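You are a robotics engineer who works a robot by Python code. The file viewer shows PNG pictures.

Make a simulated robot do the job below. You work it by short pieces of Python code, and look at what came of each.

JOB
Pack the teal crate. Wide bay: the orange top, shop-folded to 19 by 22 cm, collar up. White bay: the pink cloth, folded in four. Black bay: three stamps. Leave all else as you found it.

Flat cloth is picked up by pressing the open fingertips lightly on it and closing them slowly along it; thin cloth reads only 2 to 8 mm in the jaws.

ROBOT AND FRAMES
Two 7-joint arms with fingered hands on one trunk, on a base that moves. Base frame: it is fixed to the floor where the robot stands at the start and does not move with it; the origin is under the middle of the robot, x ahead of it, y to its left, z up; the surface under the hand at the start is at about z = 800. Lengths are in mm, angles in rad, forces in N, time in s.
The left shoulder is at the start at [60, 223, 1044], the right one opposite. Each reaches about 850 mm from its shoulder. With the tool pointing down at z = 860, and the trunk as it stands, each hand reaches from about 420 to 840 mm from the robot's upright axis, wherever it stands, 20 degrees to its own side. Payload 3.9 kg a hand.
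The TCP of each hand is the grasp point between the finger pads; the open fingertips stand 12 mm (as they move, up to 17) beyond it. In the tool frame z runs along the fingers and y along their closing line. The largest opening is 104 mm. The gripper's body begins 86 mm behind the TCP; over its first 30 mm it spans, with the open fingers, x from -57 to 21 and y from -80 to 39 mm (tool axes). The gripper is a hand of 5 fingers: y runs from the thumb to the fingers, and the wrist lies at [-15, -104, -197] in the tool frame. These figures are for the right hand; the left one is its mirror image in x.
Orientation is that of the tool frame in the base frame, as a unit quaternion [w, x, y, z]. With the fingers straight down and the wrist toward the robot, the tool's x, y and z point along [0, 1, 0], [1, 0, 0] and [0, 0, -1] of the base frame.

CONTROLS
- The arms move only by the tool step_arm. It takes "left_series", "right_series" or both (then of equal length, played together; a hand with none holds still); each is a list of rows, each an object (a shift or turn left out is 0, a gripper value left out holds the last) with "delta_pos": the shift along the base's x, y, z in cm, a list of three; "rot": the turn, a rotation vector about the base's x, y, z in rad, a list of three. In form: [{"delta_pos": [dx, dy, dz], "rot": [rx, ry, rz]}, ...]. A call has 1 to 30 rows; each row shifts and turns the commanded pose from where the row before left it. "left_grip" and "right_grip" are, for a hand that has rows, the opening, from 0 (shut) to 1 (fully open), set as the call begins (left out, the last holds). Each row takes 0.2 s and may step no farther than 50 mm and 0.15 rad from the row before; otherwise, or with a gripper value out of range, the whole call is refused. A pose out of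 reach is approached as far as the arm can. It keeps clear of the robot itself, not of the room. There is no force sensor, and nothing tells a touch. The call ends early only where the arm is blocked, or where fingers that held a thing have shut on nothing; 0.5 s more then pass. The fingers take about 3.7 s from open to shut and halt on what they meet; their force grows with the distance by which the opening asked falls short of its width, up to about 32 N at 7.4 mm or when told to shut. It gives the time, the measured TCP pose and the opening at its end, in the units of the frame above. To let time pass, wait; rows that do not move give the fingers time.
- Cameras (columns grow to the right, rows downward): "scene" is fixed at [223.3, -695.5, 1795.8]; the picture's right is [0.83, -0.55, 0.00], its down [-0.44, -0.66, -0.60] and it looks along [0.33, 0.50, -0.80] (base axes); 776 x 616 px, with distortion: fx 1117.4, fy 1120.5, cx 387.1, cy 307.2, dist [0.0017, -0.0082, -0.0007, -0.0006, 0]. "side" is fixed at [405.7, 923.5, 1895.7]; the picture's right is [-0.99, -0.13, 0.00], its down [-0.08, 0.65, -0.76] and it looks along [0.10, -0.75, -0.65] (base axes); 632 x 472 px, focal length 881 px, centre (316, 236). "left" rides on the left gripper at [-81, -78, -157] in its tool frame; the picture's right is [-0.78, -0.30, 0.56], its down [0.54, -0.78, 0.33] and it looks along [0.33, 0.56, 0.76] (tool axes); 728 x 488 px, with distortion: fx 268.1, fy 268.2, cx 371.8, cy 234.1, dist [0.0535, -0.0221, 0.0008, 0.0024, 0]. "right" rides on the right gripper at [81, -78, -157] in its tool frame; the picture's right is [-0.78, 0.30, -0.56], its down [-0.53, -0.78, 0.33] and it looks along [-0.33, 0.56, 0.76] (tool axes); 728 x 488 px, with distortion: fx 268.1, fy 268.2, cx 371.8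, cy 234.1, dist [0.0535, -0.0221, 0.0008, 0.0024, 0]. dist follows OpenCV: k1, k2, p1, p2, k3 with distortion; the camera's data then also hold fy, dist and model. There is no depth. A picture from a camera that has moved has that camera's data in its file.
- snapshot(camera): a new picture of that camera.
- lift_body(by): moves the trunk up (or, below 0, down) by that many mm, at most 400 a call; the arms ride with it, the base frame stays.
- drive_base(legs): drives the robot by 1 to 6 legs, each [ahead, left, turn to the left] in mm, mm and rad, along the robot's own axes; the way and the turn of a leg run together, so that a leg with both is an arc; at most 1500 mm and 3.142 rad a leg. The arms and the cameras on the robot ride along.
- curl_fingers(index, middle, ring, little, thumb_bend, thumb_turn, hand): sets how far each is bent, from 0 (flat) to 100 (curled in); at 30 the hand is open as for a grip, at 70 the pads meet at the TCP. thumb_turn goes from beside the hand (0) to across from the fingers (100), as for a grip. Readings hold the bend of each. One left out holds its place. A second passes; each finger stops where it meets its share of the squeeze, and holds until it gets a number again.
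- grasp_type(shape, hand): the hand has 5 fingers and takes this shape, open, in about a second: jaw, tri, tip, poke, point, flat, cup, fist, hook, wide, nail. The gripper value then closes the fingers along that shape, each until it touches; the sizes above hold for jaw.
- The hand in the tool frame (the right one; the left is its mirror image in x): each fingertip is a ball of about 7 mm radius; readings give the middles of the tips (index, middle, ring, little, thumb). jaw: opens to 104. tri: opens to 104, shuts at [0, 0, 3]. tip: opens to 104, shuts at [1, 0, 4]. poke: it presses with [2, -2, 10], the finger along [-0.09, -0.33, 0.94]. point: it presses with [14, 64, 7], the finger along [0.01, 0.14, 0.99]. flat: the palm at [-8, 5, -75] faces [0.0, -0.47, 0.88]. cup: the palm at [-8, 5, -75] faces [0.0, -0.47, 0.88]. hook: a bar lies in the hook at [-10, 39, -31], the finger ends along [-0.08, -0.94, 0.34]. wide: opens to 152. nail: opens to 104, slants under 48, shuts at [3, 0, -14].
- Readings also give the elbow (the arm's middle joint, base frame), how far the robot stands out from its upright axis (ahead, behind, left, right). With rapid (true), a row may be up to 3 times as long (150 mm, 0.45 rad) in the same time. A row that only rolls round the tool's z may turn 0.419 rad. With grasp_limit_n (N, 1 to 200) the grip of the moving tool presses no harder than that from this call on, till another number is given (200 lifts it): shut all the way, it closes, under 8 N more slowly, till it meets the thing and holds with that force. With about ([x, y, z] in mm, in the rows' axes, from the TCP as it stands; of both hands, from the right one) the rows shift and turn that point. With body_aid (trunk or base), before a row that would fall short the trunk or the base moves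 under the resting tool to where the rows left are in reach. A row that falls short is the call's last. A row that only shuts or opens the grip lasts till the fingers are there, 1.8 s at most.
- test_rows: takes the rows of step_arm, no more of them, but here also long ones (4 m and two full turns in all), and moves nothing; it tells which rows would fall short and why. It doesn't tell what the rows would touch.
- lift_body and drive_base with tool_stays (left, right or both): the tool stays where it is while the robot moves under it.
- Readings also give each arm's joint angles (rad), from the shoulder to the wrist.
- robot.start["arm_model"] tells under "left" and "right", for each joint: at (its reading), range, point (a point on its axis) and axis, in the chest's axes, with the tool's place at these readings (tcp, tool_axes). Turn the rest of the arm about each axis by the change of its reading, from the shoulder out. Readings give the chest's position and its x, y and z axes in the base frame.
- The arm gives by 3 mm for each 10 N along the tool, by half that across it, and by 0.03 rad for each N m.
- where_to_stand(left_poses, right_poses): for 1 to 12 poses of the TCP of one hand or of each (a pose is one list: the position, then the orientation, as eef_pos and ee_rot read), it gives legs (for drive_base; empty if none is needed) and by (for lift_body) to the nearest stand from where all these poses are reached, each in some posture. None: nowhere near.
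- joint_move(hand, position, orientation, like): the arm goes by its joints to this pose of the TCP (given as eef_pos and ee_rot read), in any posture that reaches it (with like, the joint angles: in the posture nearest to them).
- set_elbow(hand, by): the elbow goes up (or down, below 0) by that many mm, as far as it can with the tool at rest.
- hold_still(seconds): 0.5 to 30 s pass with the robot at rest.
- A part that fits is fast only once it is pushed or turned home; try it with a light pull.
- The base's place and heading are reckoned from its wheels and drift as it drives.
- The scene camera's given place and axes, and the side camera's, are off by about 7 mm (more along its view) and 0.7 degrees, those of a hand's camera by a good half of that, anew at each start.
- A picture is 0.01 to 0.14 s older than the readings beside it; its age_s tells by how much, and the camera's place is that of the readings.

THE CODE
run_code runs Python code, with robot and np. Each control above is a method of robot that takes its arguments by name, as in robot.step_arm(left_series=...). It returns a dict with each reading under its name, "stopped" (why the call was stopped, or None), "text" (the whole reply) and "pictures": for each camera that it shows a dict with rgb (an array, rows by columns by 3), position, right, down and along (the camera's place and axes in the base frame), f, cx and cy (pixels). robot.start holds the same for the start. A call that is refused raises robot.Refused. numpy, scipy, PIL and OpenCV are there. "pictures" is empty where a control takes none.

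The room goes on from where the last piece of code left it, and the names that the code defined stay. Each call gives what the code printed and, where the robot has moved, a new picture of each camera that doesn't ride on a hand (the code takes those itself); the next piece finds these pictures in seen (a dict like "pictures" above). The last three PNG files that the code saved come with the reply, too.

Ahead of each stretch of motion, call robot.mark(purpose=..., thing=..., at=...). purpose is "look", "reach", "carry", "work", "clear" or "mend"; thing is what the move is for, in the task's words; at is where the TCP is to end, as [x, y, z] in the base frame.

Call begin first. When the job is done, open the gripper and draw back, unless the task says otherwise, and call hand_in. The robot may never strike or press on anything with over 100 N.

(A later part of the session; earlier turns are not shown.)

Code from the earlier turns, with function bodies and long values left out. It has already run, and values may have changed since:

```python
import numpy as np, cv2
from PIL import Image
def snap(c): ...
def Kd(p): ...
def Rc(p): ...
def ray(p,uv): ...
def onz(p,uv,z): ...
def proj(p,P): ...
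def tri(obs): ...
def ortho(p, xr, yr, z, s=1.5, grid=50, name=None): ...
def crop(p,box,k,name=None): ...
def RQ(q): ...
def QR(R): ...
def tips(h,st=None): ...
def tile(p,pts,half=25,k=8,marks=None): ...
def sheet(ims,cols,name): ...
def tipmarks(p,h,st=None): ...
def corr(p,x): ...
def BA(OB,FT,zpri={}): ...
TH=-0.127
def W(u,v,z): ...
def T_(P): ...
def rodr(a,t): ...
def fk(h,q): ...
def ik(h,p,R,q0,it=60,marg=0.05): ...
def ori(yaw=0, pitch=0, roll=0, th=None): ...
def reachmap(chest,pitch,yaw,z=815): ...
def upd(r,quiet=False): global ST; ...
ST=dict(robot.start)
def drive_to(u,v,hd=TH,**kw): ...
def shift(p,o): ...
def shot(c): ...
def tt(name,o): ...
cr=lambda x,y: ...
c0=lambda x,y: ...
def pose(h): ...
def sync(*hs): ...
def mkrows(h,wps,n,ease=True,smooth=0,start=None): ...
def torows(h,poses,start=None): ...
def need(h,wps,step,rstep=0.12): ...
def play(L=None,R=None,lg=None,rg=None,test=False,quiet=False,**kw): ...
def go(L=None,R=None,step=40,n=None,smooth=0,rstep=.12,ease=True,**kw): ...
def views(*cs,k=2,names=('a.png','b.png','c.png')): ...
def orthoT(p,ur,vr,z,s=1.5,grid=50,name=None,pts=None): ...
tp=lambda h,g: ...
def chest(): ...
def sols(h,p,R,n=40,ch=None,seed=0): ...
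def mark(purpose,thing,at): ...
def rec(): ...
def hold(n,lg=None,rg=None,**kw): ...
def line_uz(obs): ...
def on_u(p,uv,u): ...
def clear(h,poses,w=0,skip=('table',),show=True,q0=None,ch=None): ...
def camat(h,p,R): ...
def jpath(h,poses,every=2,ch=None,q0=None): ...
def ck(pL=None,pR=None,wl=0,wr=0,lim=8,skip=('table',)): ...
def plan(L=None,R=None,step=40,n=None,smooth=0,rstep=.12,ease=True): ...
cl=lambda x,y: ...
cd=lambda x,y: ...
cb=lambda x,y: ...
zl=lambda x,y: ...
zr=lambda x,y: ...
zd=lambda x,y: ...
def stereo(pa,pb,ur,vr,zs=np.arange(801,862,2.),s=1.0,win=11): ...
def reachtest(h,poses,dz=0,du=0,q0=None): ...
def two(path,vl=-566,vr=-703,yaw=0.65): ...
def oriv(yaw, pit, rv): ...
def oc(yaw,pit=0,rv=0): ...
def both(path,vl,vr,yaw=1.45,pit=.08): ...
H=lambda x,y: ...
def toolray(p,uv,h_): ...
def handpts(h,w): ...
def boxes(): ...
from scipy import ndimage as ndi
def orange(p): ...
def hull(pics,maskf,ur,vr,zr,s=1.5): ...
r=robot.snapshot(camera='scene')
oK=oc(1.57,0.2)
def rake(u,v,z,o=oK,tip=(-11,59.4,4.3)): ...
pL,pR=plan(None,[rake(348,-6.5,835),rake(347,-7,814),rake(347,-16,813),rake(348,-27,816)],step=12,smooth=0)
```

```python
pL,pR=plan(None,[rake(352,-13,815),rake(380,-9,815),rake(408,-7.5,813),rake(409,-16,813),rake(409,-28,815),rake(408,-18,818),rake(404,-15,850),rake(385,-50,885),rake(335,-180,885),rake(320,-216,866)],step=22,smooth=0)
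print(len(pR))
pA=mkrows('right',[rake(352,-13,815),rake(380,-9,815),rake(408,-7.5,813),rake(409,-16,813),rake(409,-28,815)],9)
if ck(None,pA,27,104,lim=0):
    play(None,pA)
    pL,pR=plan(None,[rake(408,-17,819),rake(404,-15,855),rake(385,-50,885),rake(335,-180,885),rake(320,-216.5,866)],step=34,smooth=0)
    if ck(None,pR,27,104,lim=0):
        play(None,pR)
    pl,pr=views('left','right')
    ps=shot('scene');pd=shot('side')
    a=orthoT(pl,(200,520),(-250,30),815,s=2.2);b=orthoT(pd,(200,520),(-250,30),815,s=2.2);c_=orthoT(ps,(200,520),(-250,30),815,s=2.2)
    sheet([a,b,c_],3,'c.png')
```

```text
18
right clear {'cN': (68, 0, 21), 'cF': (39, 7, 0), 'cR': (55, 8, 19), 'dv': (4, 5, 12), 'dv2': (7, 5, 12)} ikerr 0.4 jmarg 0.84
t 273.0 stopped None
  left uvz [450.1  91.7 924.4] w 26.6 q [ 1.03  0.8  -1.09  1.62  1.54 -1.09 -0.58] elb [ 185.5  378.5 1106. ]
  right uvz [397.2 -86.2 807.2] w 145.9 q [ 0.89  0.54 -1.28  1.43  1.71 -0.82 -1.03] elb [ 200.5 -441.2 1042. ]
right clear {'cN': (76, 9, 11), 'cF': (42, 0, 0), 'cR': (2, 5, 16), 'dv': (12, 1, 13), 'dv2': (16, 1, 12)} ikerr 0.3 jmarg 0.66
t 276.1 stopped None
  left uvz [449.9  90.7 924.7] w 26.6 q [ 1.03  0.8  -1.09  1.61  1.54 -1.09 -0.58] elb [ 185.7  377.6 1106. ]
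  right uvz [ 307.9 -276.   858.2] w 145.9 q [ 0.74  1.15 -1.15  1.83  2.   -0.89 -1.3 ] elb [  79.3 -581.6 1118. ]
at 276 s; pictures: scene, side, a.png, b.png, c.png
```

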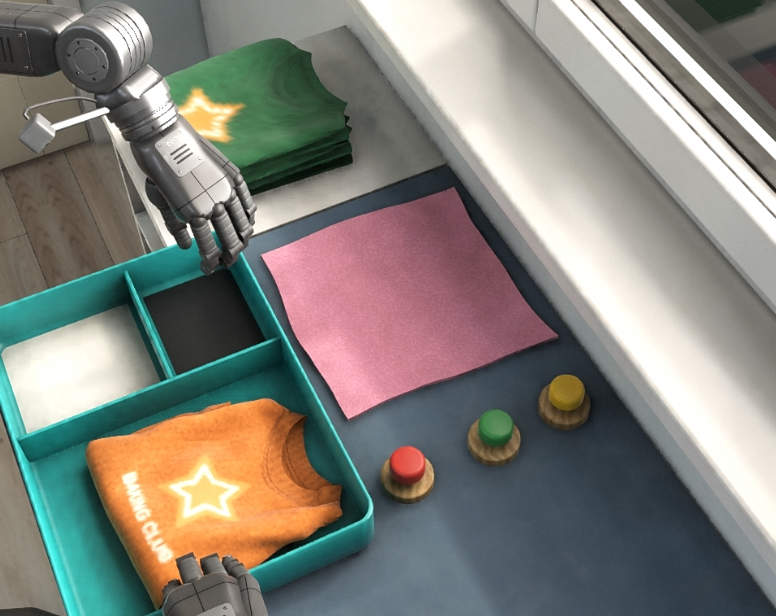

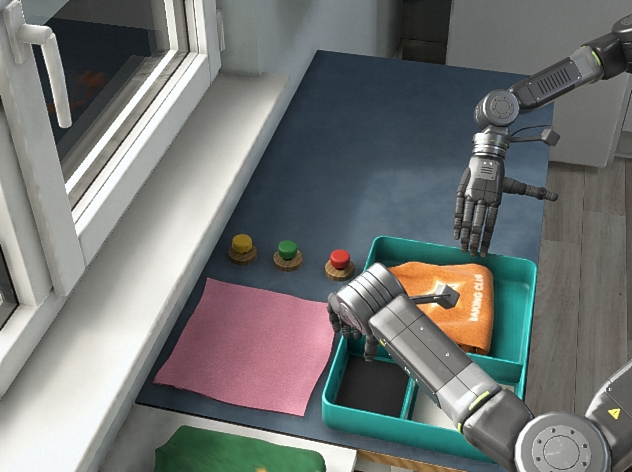

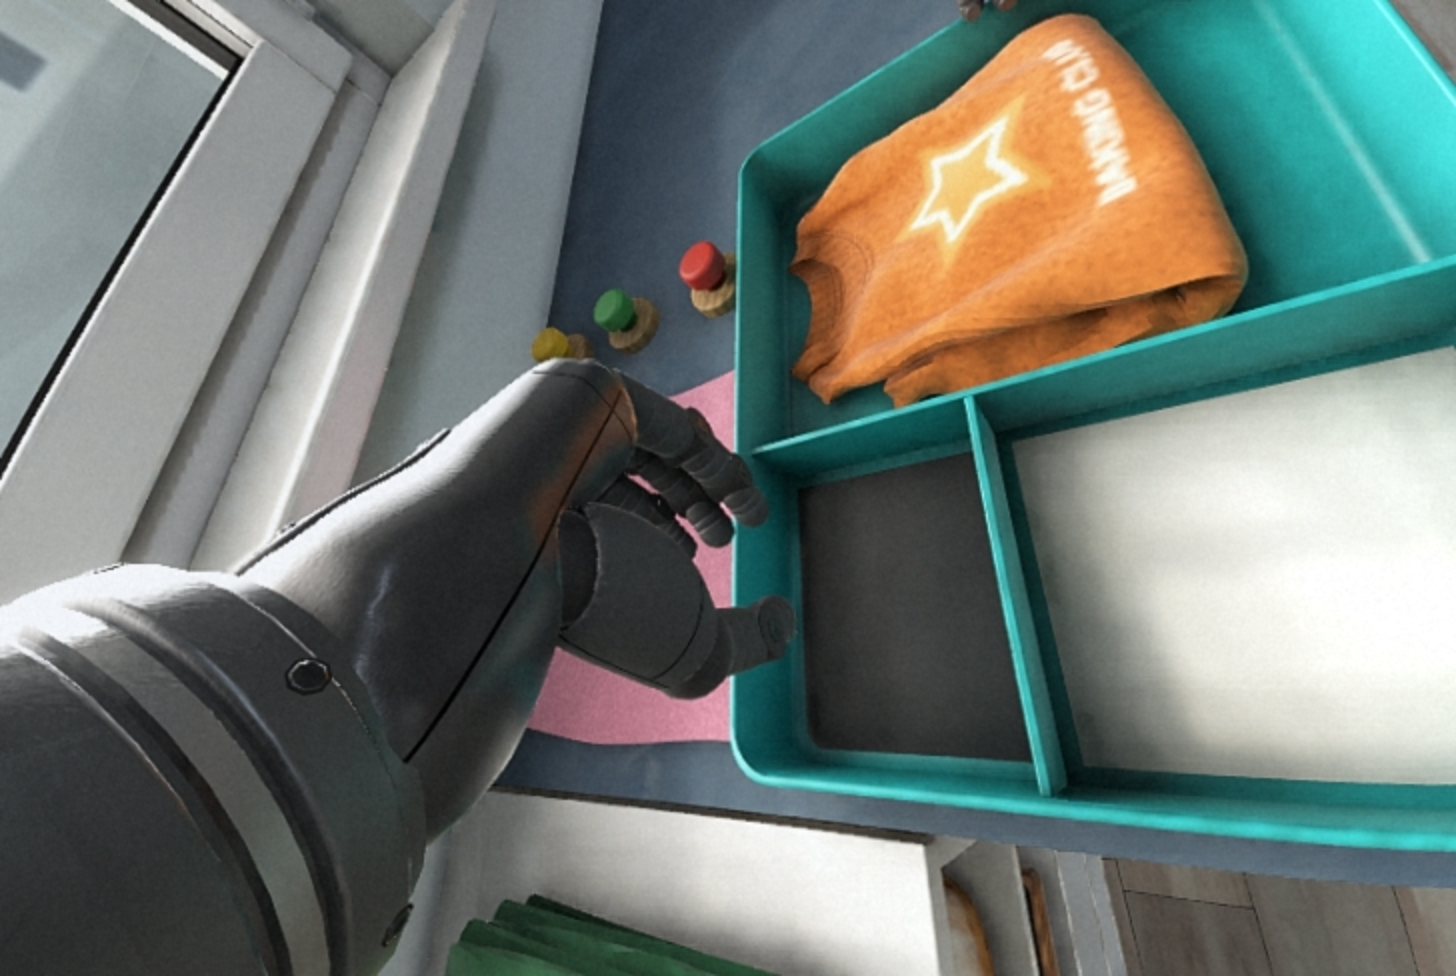

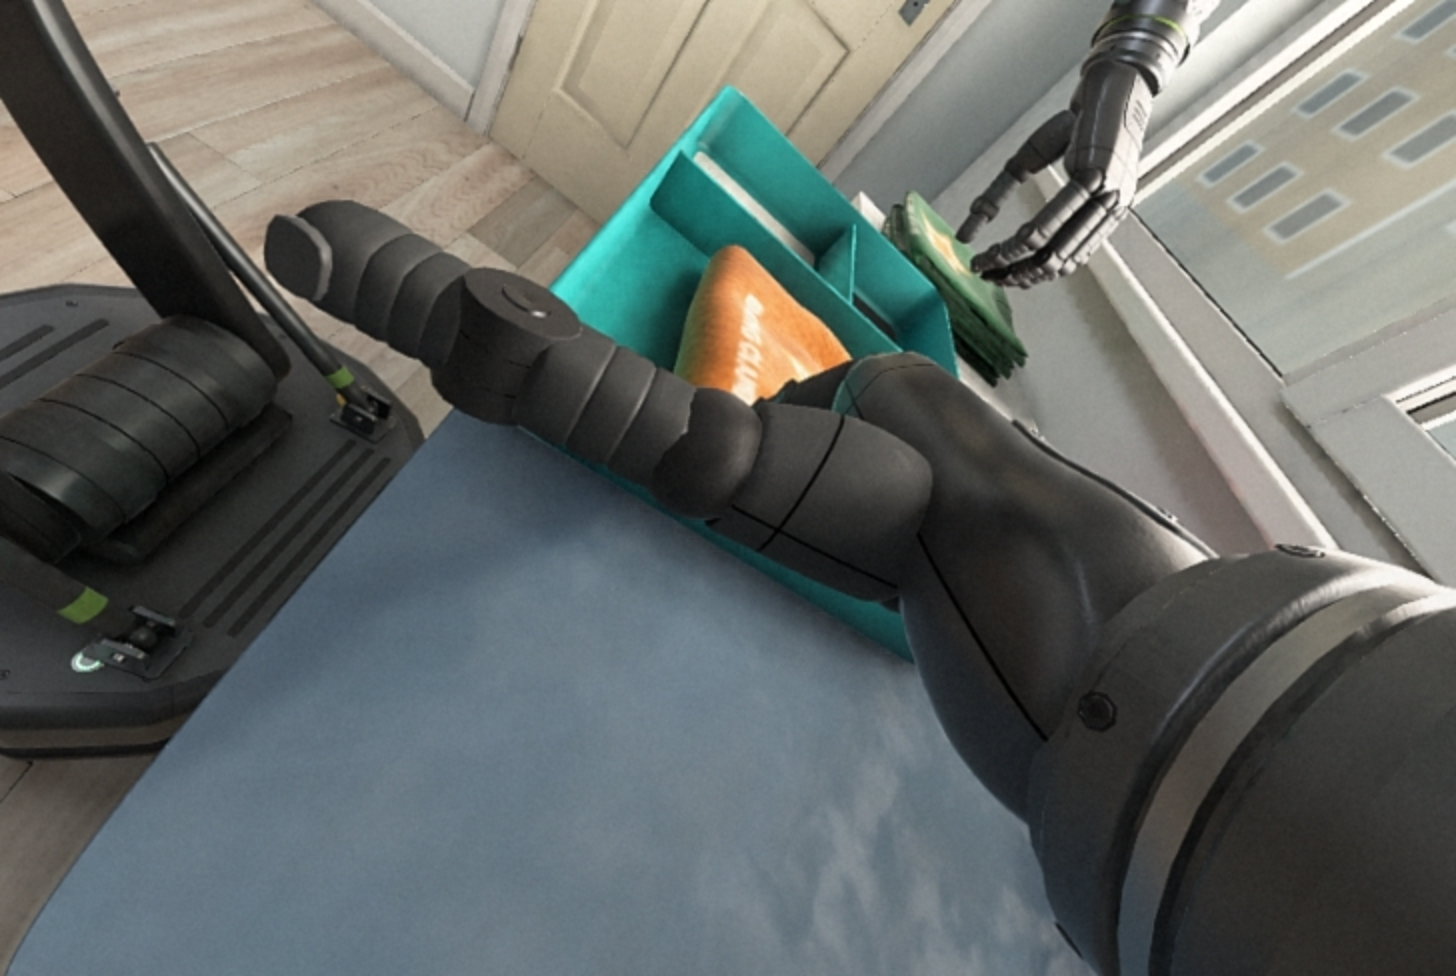

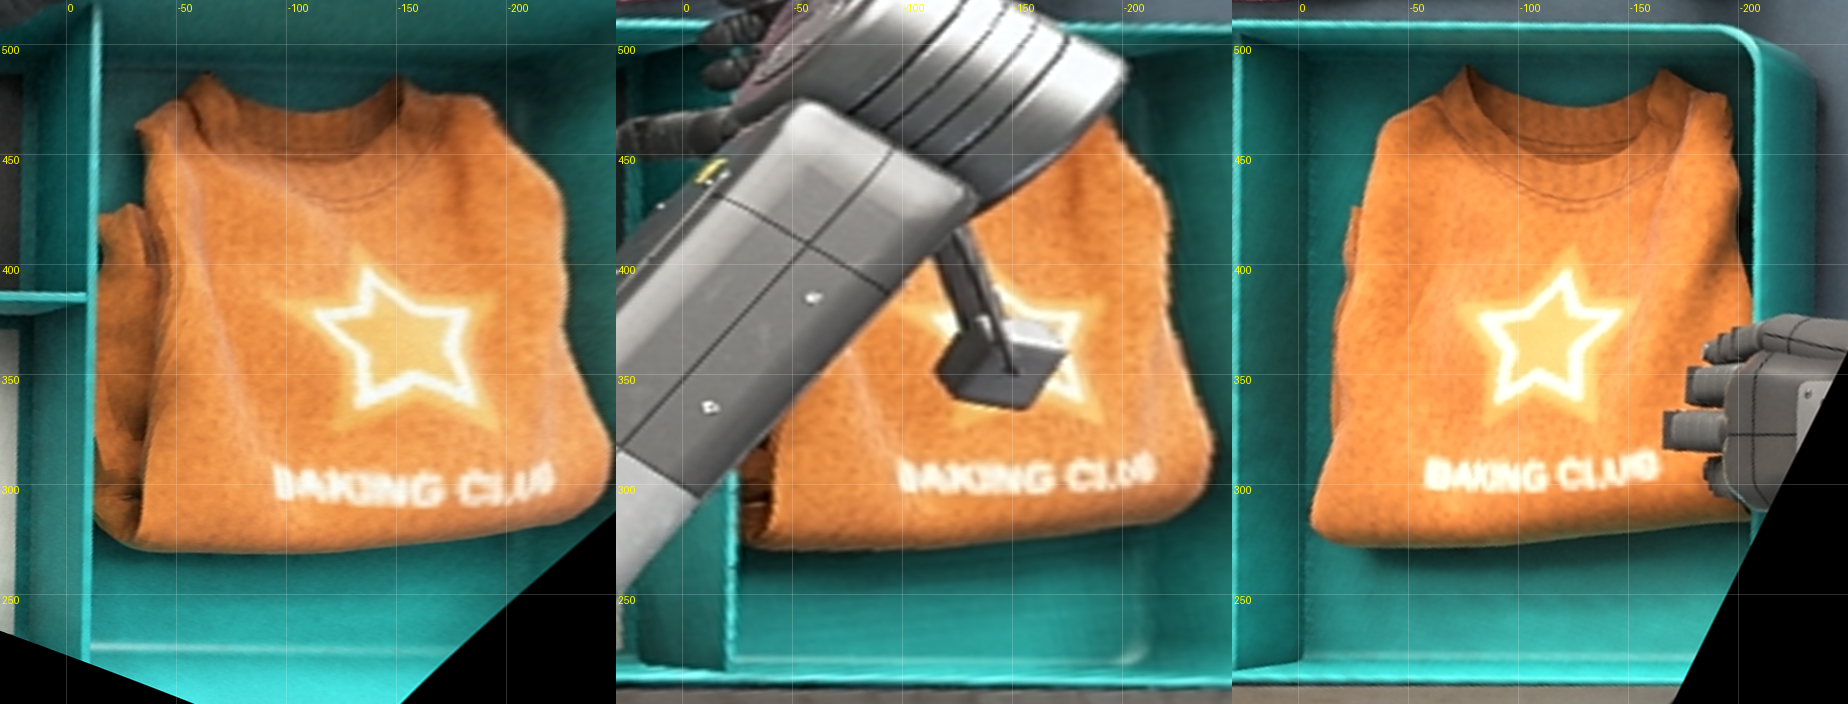

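```python
pL,pR=plan(None,[rake(319,-215.5,840),rake(318,-215,822),rake(318,-210,814),rake(318,-186,814)],step=12,smooth=0)
if ck(pL,pR,27,104,lim=-12):
    play(pL,pR)
    pl,=views('left')
    ps=shot('scene');pd=shot('side')
    a=orthoT(pl,(200,520),(-250,30),815,s=2.2);b=orthoT(pd,(200,520),(-250,30),815,s=2.2);c_=orthoT(ps,(200,520),(-250,30),815,s=2.2)
    sheet([a,b,c_],3,'c.png')
```

```text
right clear {'cN': (66, 7, 8), 'cR': (1, 2, 15)} ikerr 0.2 jmarg 0.7
t 278.2 stopped None
  left uvz [449.4  90.6 924.8] w 26.6 q [ 1.03  0.8  -1.09  1.61  1.54 -1.09 -0.58] elb [ 185.7  377.6 1106. ]
  right uvz [ 307.3 -245.5  810.3] w 144.5 q [ 0.69  1.04 -1.21  1.76  1.96 -0.8  -1.33] elb [  93.2 -563.7 1088. ]
  ! right off by [ 1.4 -0.6  3.9] 0.018
at 279 s; pictures: scene, side, a.png, c.png
```

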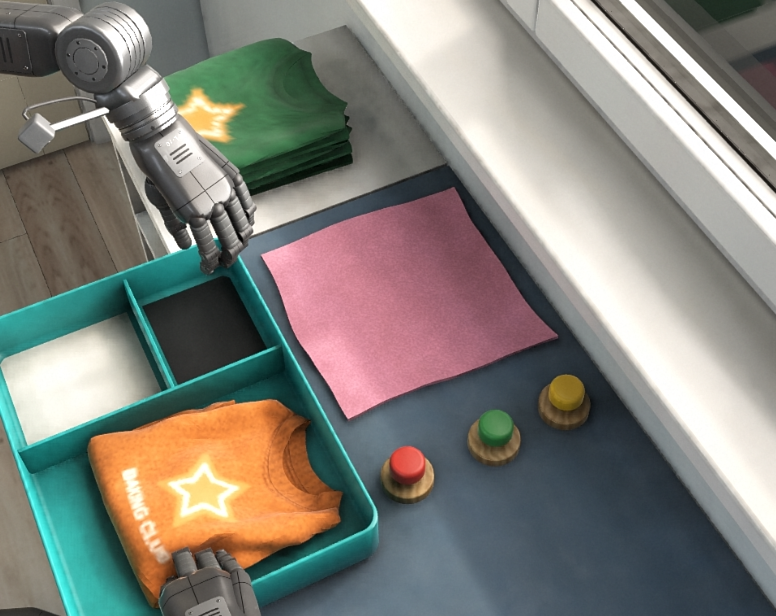

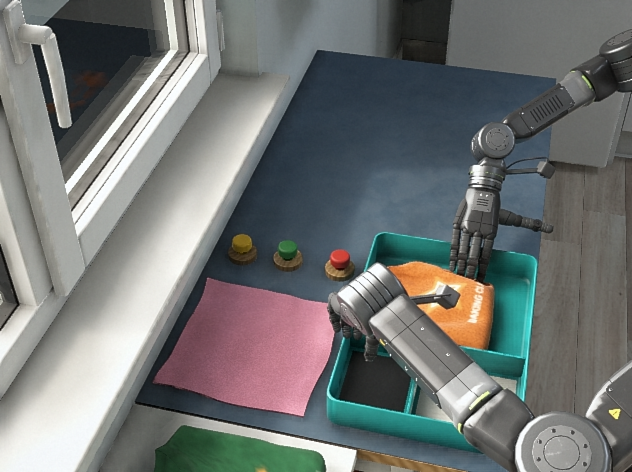

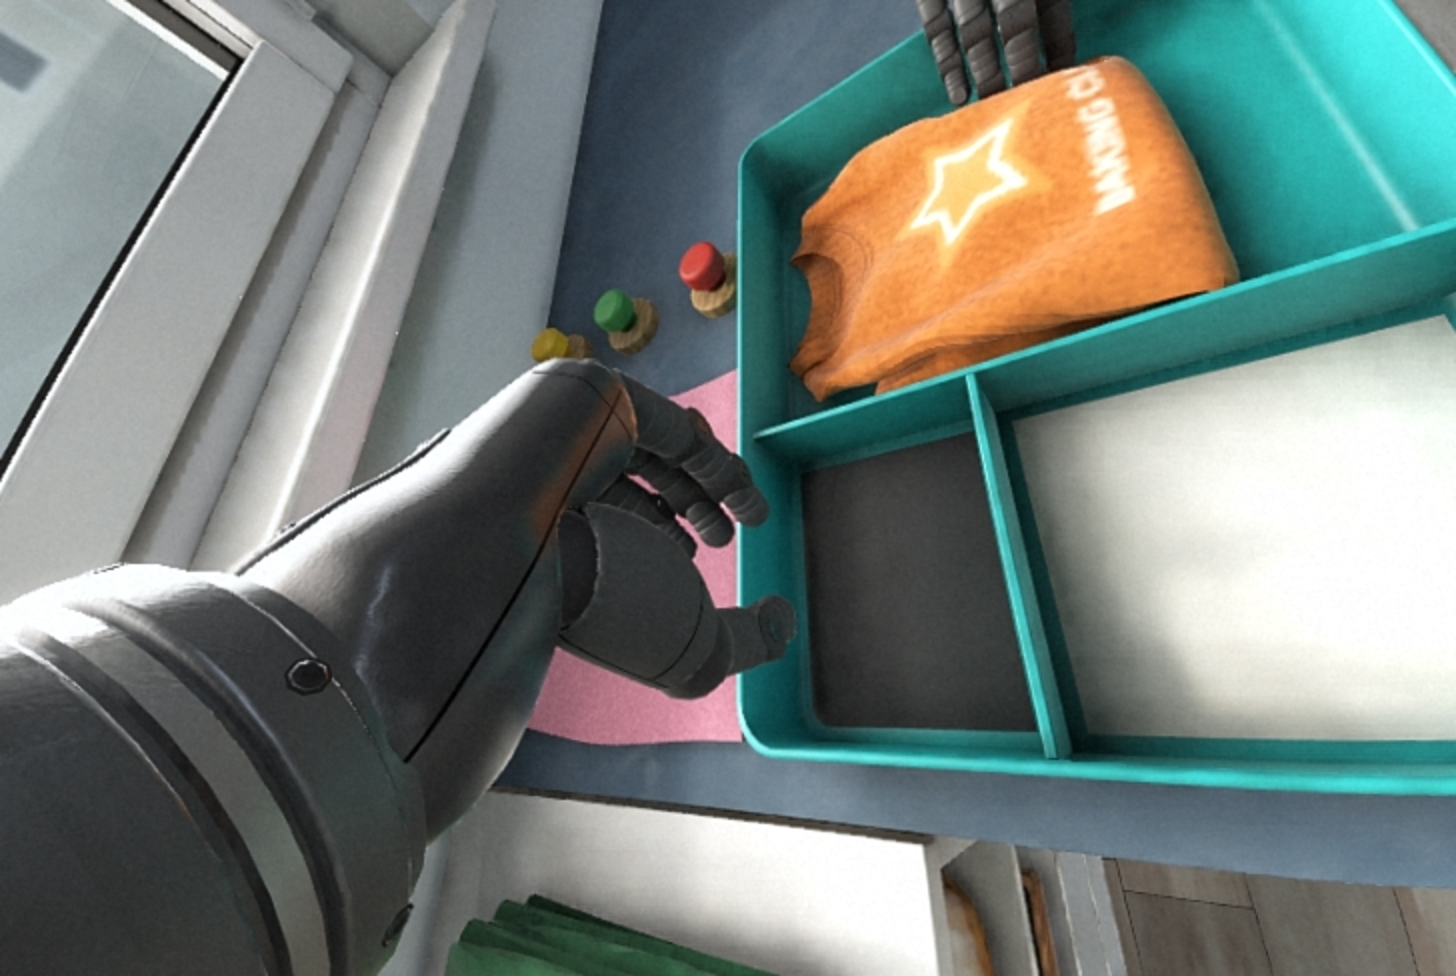

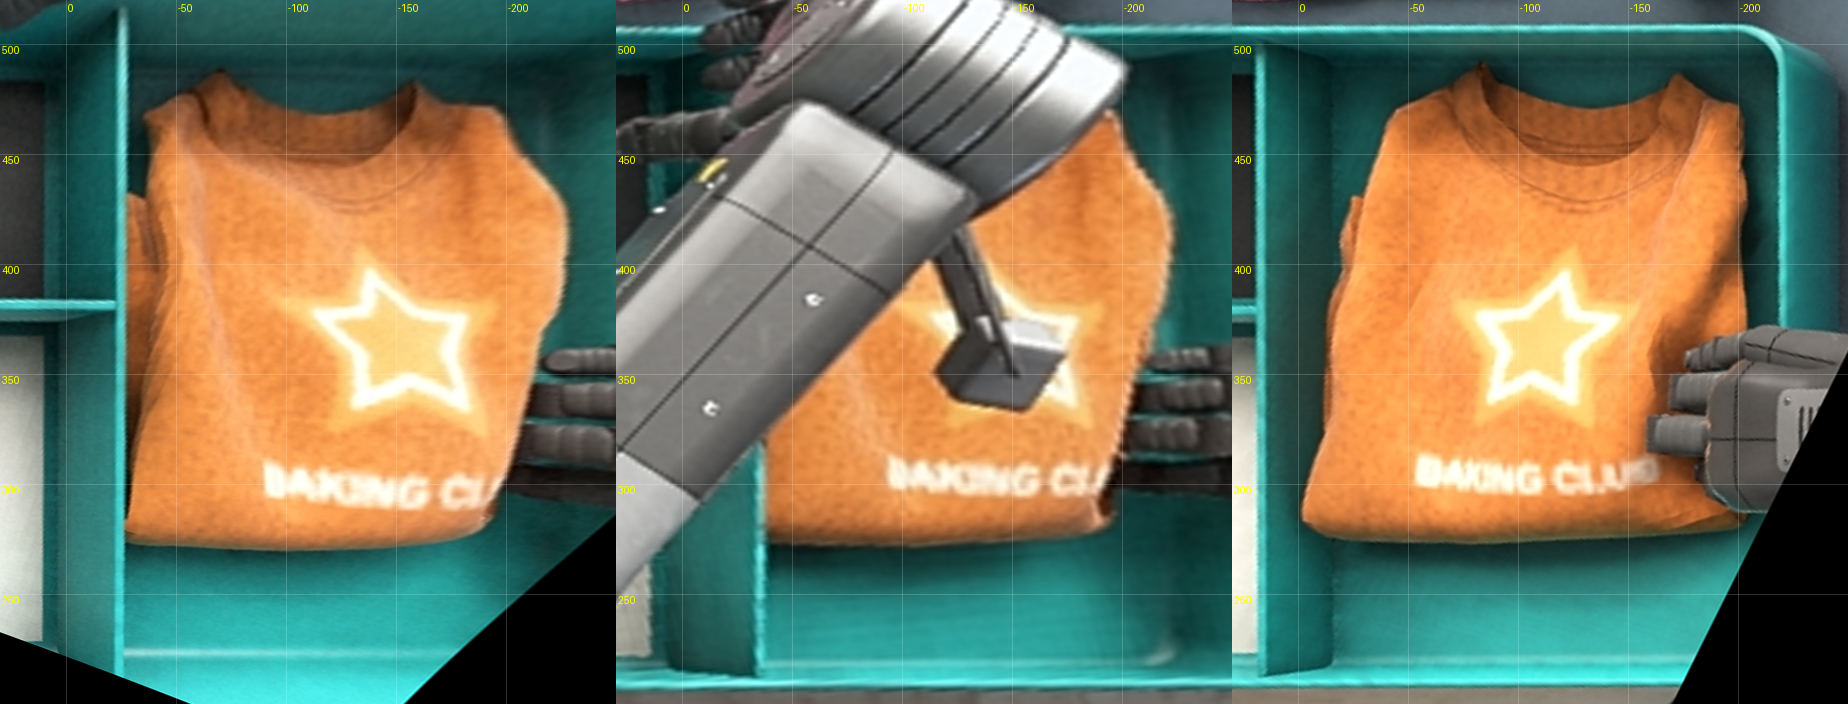

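```python
mark('clear','orange top',W(420,-200,915))
pL,pR=plan(None,[rake(318,-188,822),rake(318,-199,836),rake(318,-204,872),(W(370,-255,905),oc(1.3,0.1))],step=22,smooth=0)
if ck(pL,pR,27,104,lim=-12):
    play(pL,pR,rg=0.26);rec()
    pl,pr=views('left','right')
    ps=shot('scene');pd=shot('side')
    a=orthoT(pl,(200,520),(-260,20),815,s=2.2);b=orthoT(pr,(200,520),(-260,20),815,s=2.2);c_=orthoT(ps,(200,520),(-260,20),815,s=2.2)
    sheet([a,b,c_],3,'c.png')
```

```text
right clear {'cN': (67, 0, 11), 'cF': (89, 7, 15), 'cR': (17, 1, 15)} ikerr 0.4 jmarg 0.65
t 281.3 stopped None
  left uvz [450.2  90.9 924.4] w 26.6 q [ 1.03  0.8  -1.09  1.61  1.54 -1.09 -0.58] elb [ 185.7  377.6 1106. ]
  right uvz [ 370.7 -254.8  904.2] w 24.8 q [ 0.96  1.07 -1.21  1.87  1.71 -0.85 -0.73] elb [ 117.1 -569.8 1130. ]
left 26.6 [60.0, 59.0, 60.0, 60.0, 60.0, 100.0] [[-5.3, 20.2, 3.9], [11.2, 21.3, 4.4], [28.2, 20.6, 0.3], [43.3, 23.2, -11.9], [-0.4, -21.8, 3.1]]
right 24.8 [61.0, 61.0, 60.0, 60.0, 61.0, 100.0] [[5.4, 18.1, 3.7], [-10.5, 19.5, 3.0], [-26.4, 21.3, -0.4], [-41.7, 22.8, -11.9], [0.5, -17.9, 2.1]]
at 281 s; pictures: scene, side, a.png, b.png, c.png
```

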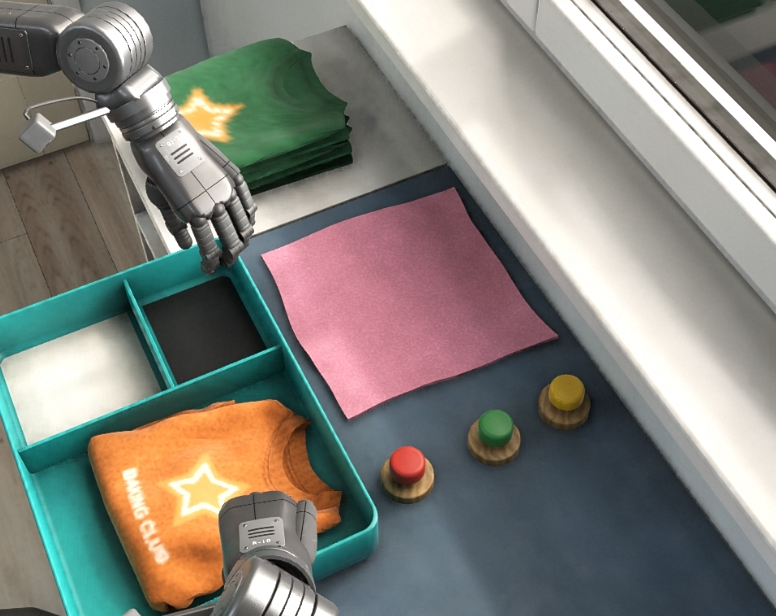

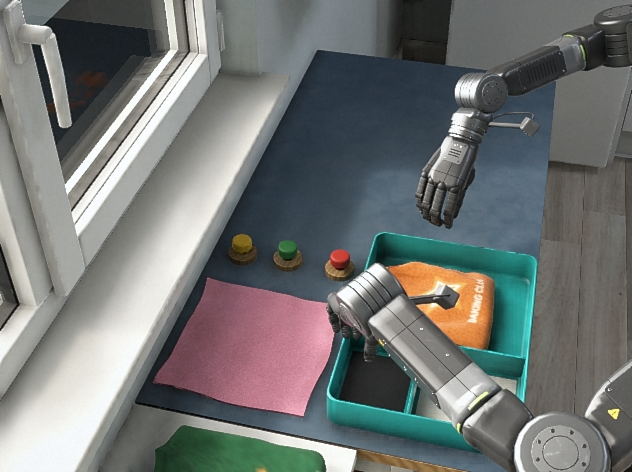

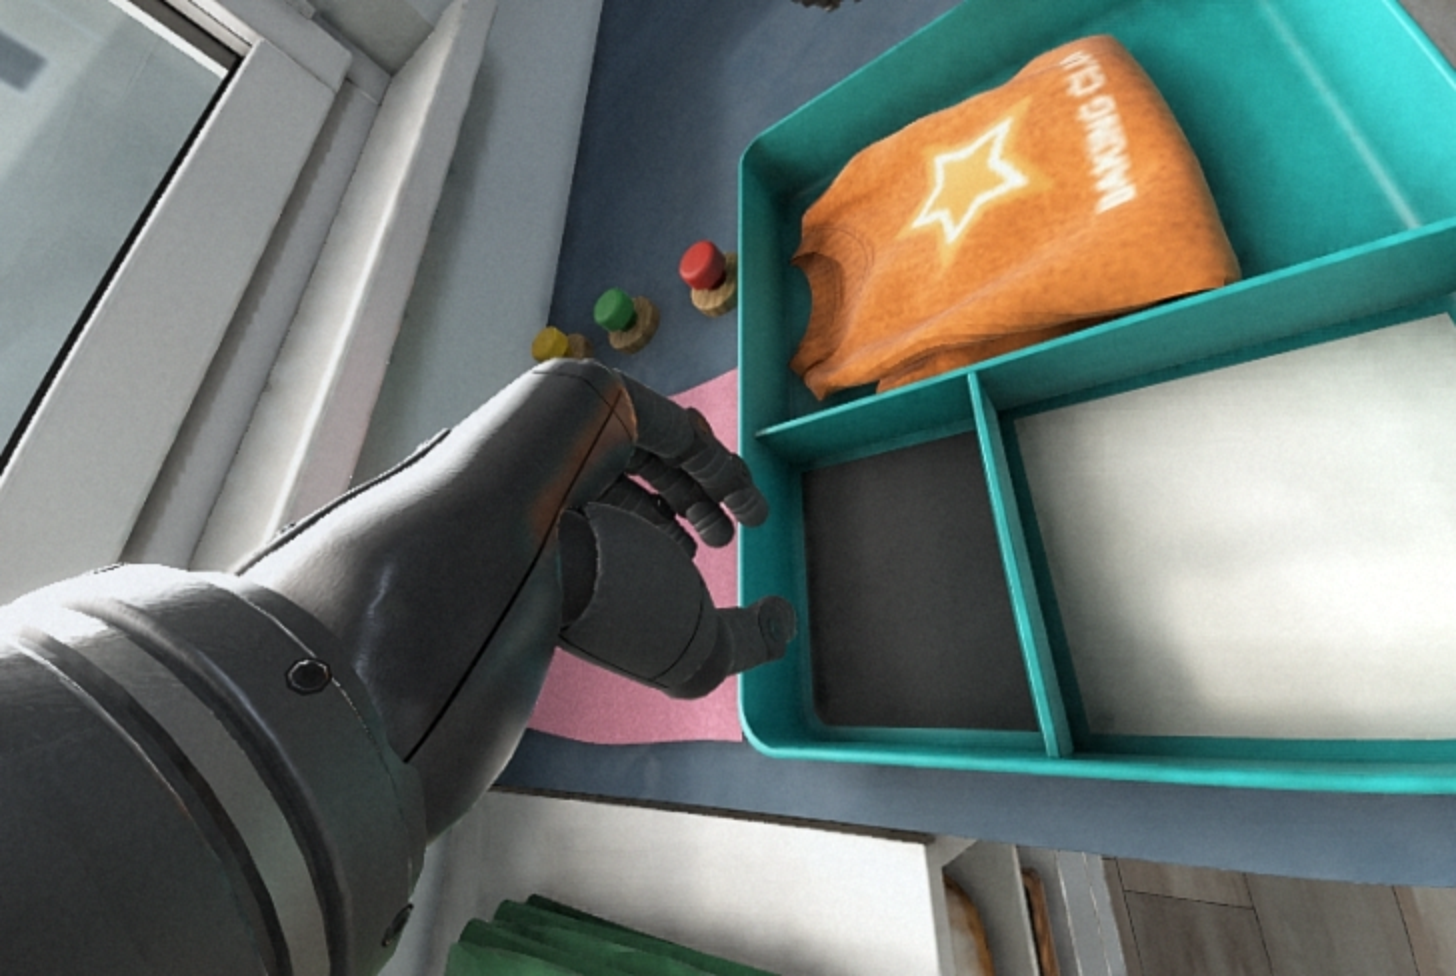

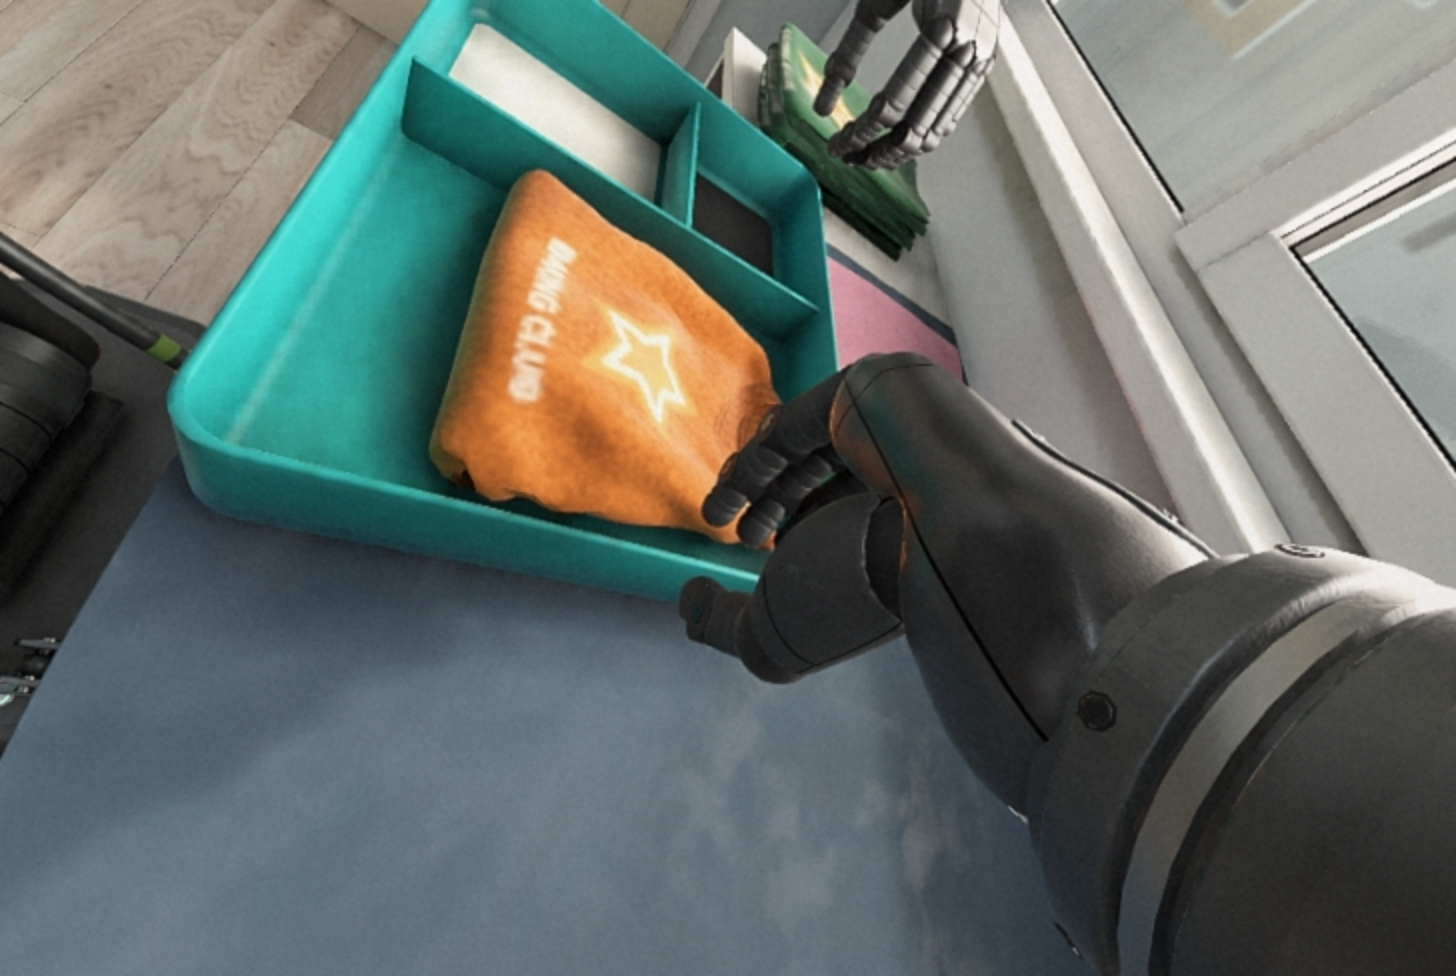

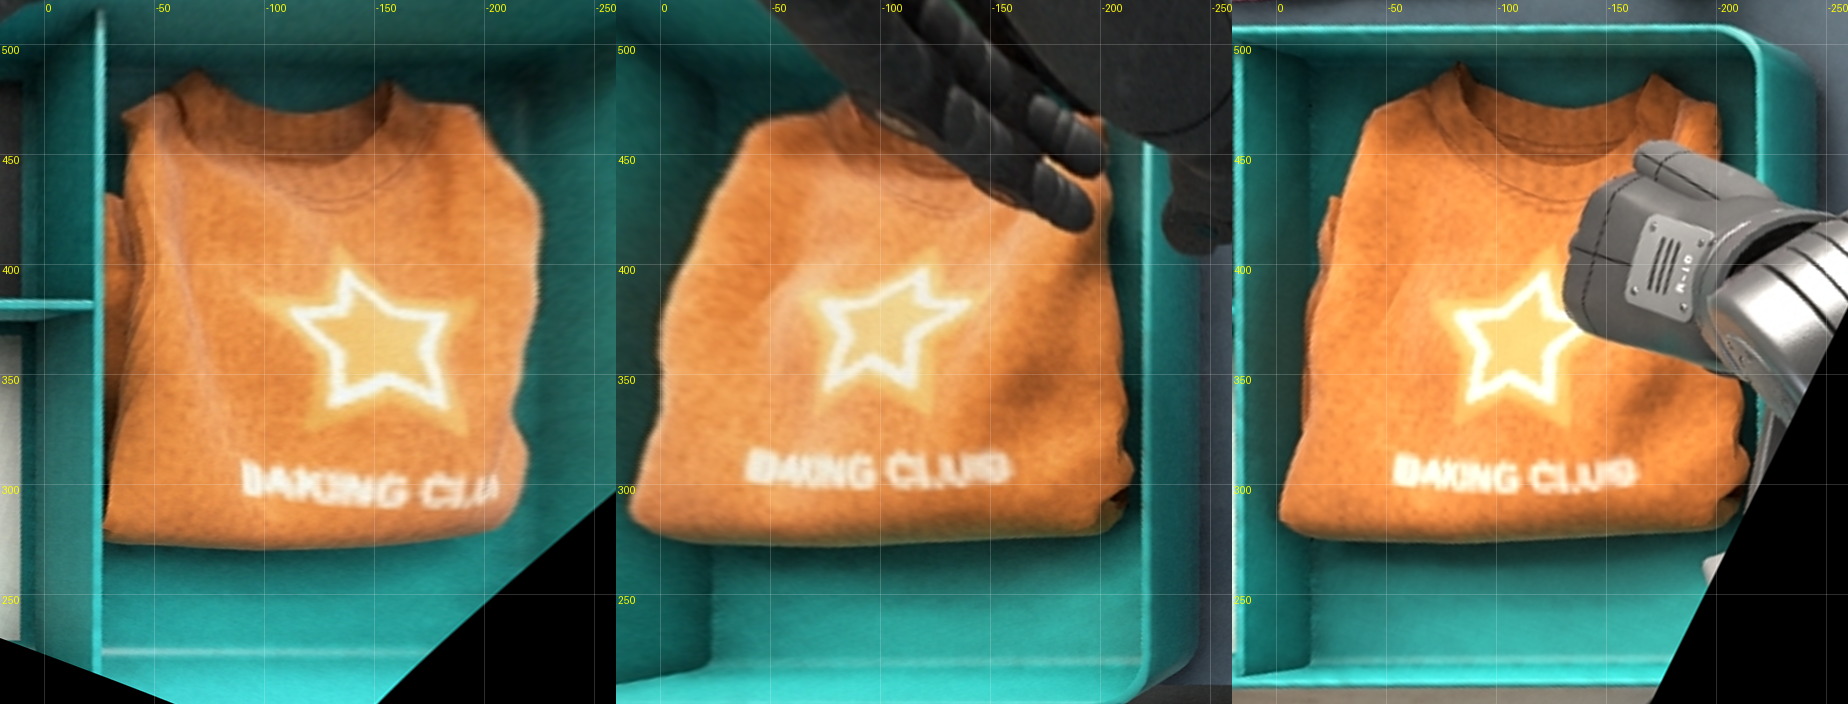

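```python
def pts_px(p,u,v,z): return proj(p,W(u,v,z)[None])[0]
# corner points: back-project the silhouette points seen in two views
for nm,a_,b_ in [('foldL',(1225,285),(540,170)),('bulgeR',(1100,35),(492,500))]:
    tt(nm,[(pl,H(*a_)),(pr,H(*b_))])
for z in(808,815,825,835):
    out=[]
    for p in(pr,ps):
        I=np.array(orthoT(p,(260,500),(-240,30),z,s=2,grid=0)).astype(float);m=(I[...,0]>1.25*I[...,1])&(I[...,0]>1.6*I[...,2])&(I[...,0]>50)
        m=ndi.binary_opening(m,iterations=2)
        out.append([(u,30-np.nonzero(m[int((500-u)*2)])[0].min()/2,30-np.nonzero(m[int((500-u)*2)])[0].max()/2) for u in(288,308,335,380,420)])
    print(z,'right cam',out[0],'\n    scene',out[1])
a=orthoT(pl,(200,530),(-40,200),850,s=3,grid=10);c_=orthoT(ps,(200,530),(-260,200),852,s=3,grid=10);sheet([a],1,'a.png');c_.save('b.png')
```

```text
foldL uvz [284.  -15.  833.7] [0.1, 0.1]
bulgeR uvz [ 294.8 -213.   814.2] [12.3, 12.3]
808 right cam [(288, np.float64(22.5), np.float64(-203.0)), (308, np.float64(17.0), np.float64(-211.5)), (335, np.float64(8.0), np.float64(-209.5)), (380, np.float64(6.5), np.float64(-205.0)), (420, np.float64(-7.5), np.float64(-199.0))] 
    scene [(288, np.float64(3.5), np.float64(-205.0)), (308, np.float64(-1.5), np.float64(-212.0)), (335, np.float64(-6.5), np.float64(-209.0)), (380, np.float64(-8.5), np.float64(-67.0)), (420, np.float64(-17.5), np.float64(-135.0))]
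815 right cam [(288, np.float64(12.5), np.float64(-207.0)), (308, np.float64(7.0), np.float64(-215.0)), (335, np.float64(-2.0), np.float64(-212.5)), (380, np.float64(-4.5), np.float64(-208.0)), (420, np.float64(-19.0), np.float64(-203.0))] 
    scene [(288, np.float64(-1.0), np.float64(-208.0)), (308, np.float64(-6.0), np.float64(-215.0)), (335, np.float64(-11.0), np.float64(-212.5)), (380, np.float64(-13.5), np.float64(-71.0)), (420, np.float64(-22.5), np.float64(-139.0))]
825 right cam [(288, np.float64(-1.0), np.float64(-212.5)), (308, np.float64(-7.0), np.float64(-219.0)), (335, np.float64(-16.0), np.float64(-217.0)), (380, np.float64(-19.5), np.float64(-212.0)), (420, np.float64(-35.0), np.float64(-209.5))] 
    scene [(288, np.float64(-8.0), np.float64(-212.5)), (308, np.float64(-12.5), np.float64(-219.5)), (335, np.float64(-18.0), np.float64(-217.0)), (380, np.float64(-20.0), np.float64(-77.5)), (420, np.float64(-29.5), np.float64(-144.5))]
835 right cam [(288, np.float64(-15.0), np.float64(-217.0)), (308, np.float64(-21.0), np.float64(-223.5)), (335, np.float64(-29.5), np.float64(-221.0)), (380, np.float64(-32.0), np.float64(-216.0)), (420, np.float64(-52.5), np.float64(-214.5))] 
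    scene [(288, np.float64(-15.0), np.float64(-217.0)), (308, np.float64(-19.5), np.float64(-224.0)), (335, np.float64(-24.5), np.float64(-222.0)), (380, np.float64(-27.0), np.float64(-83.5)), (420, np.float64(-36.0), np.float64(-150.0))]
at 281 s; pictures: a.png, b.png
```

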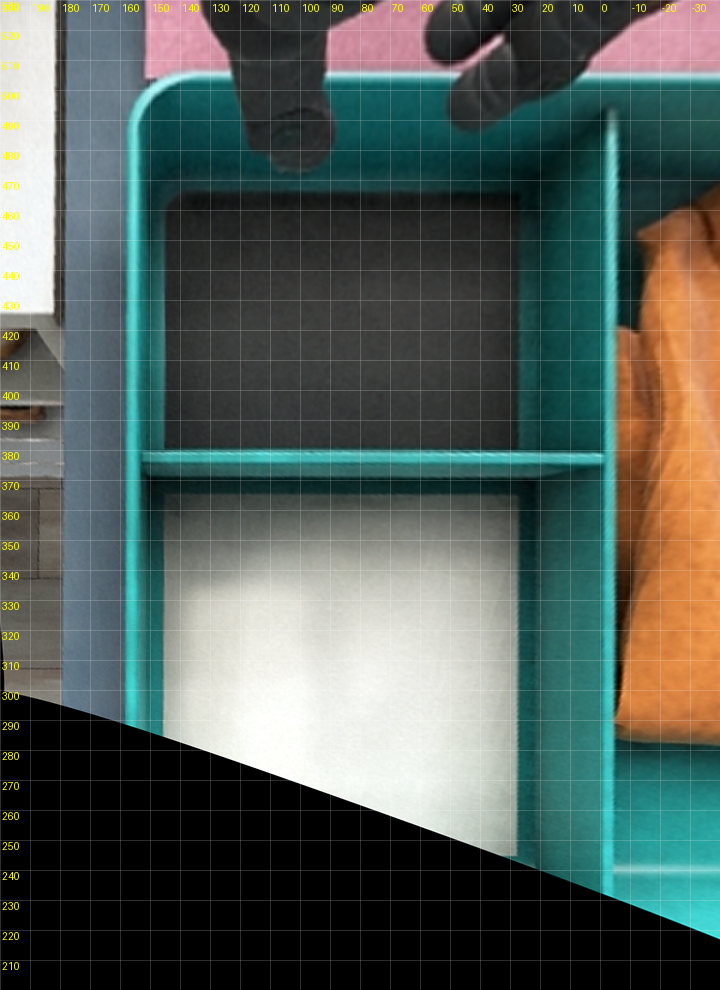

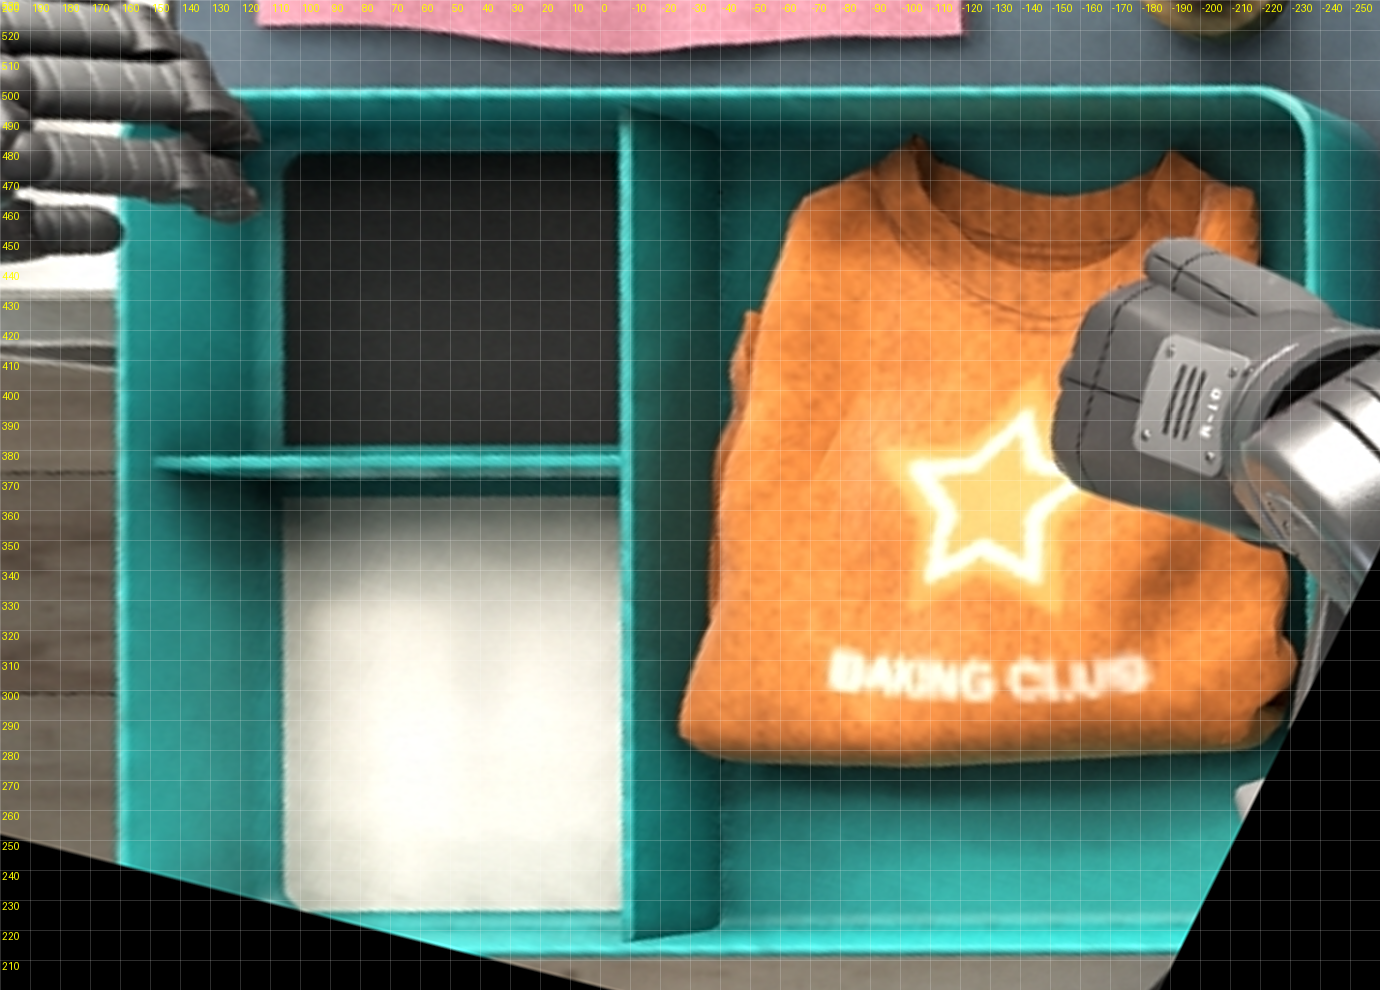

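```python
def boxes():
    B={'shelf':([516,-1081,1145],[800,-589,2000]),'sill':([741,-536,945],[900,613,982]),'wall':([789,-2000,0],[1200,1000,3000]),
       'cN':([210,-239,790],[216,159,856]),'cF':([497,-239,790],[504,159,856]),'cR':([210,-240,790],[504,-234,856]),'cL':([210,152,790],[504,159,856]),
       'dv':([213,-9,790],[498,-3,849]),'dv2':([375,-6,790],[381,154,849]),'table':([205,-959,760],[795,194,800]),'green':([440,230,790],[740,480,870])}
    return {k:(np.array(a,float),np.array(b,float)) for k,(a,b) in B.items()}
THc=TH
mark('reach','pink cloth',W(558,-70,812))
r=upd(robot.lift_body(by=-90,tool_stays='both'));sync();print(r['stopped'],ST['chest position'],T_(chest()[0]))
ps=shot('scene');pd=shot('side')
a=orthoT(ps,(490,800),(-220,200),802,s=2.2,grid=20);b=orthoT(pd,(490,800),(-220,200),802,s=2.2,grid=20);sheet([a,b],2,'a.png')
```

```text
t 283.4 stopped None
  left uvz [450.1  90.9 925.2] w 26.6 q [ 1.23  0.85 -1.02  1.74  1.6  -1.24 -0.44] elb [ 206.2  390.3 1050. ]
  right uvz [ 370.5 -255.1  905.1] w 25.9 q [ 1.14  1.15 -1.11  2.02  1.77 -1.   -0.57] elb [ 125.8 -582.8 1070. ]
None [-55.1, -60.9, 1135.7] [ -46.9  -67.4 1135.7]
at 283 s; pictures: scene, side, a.png
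```

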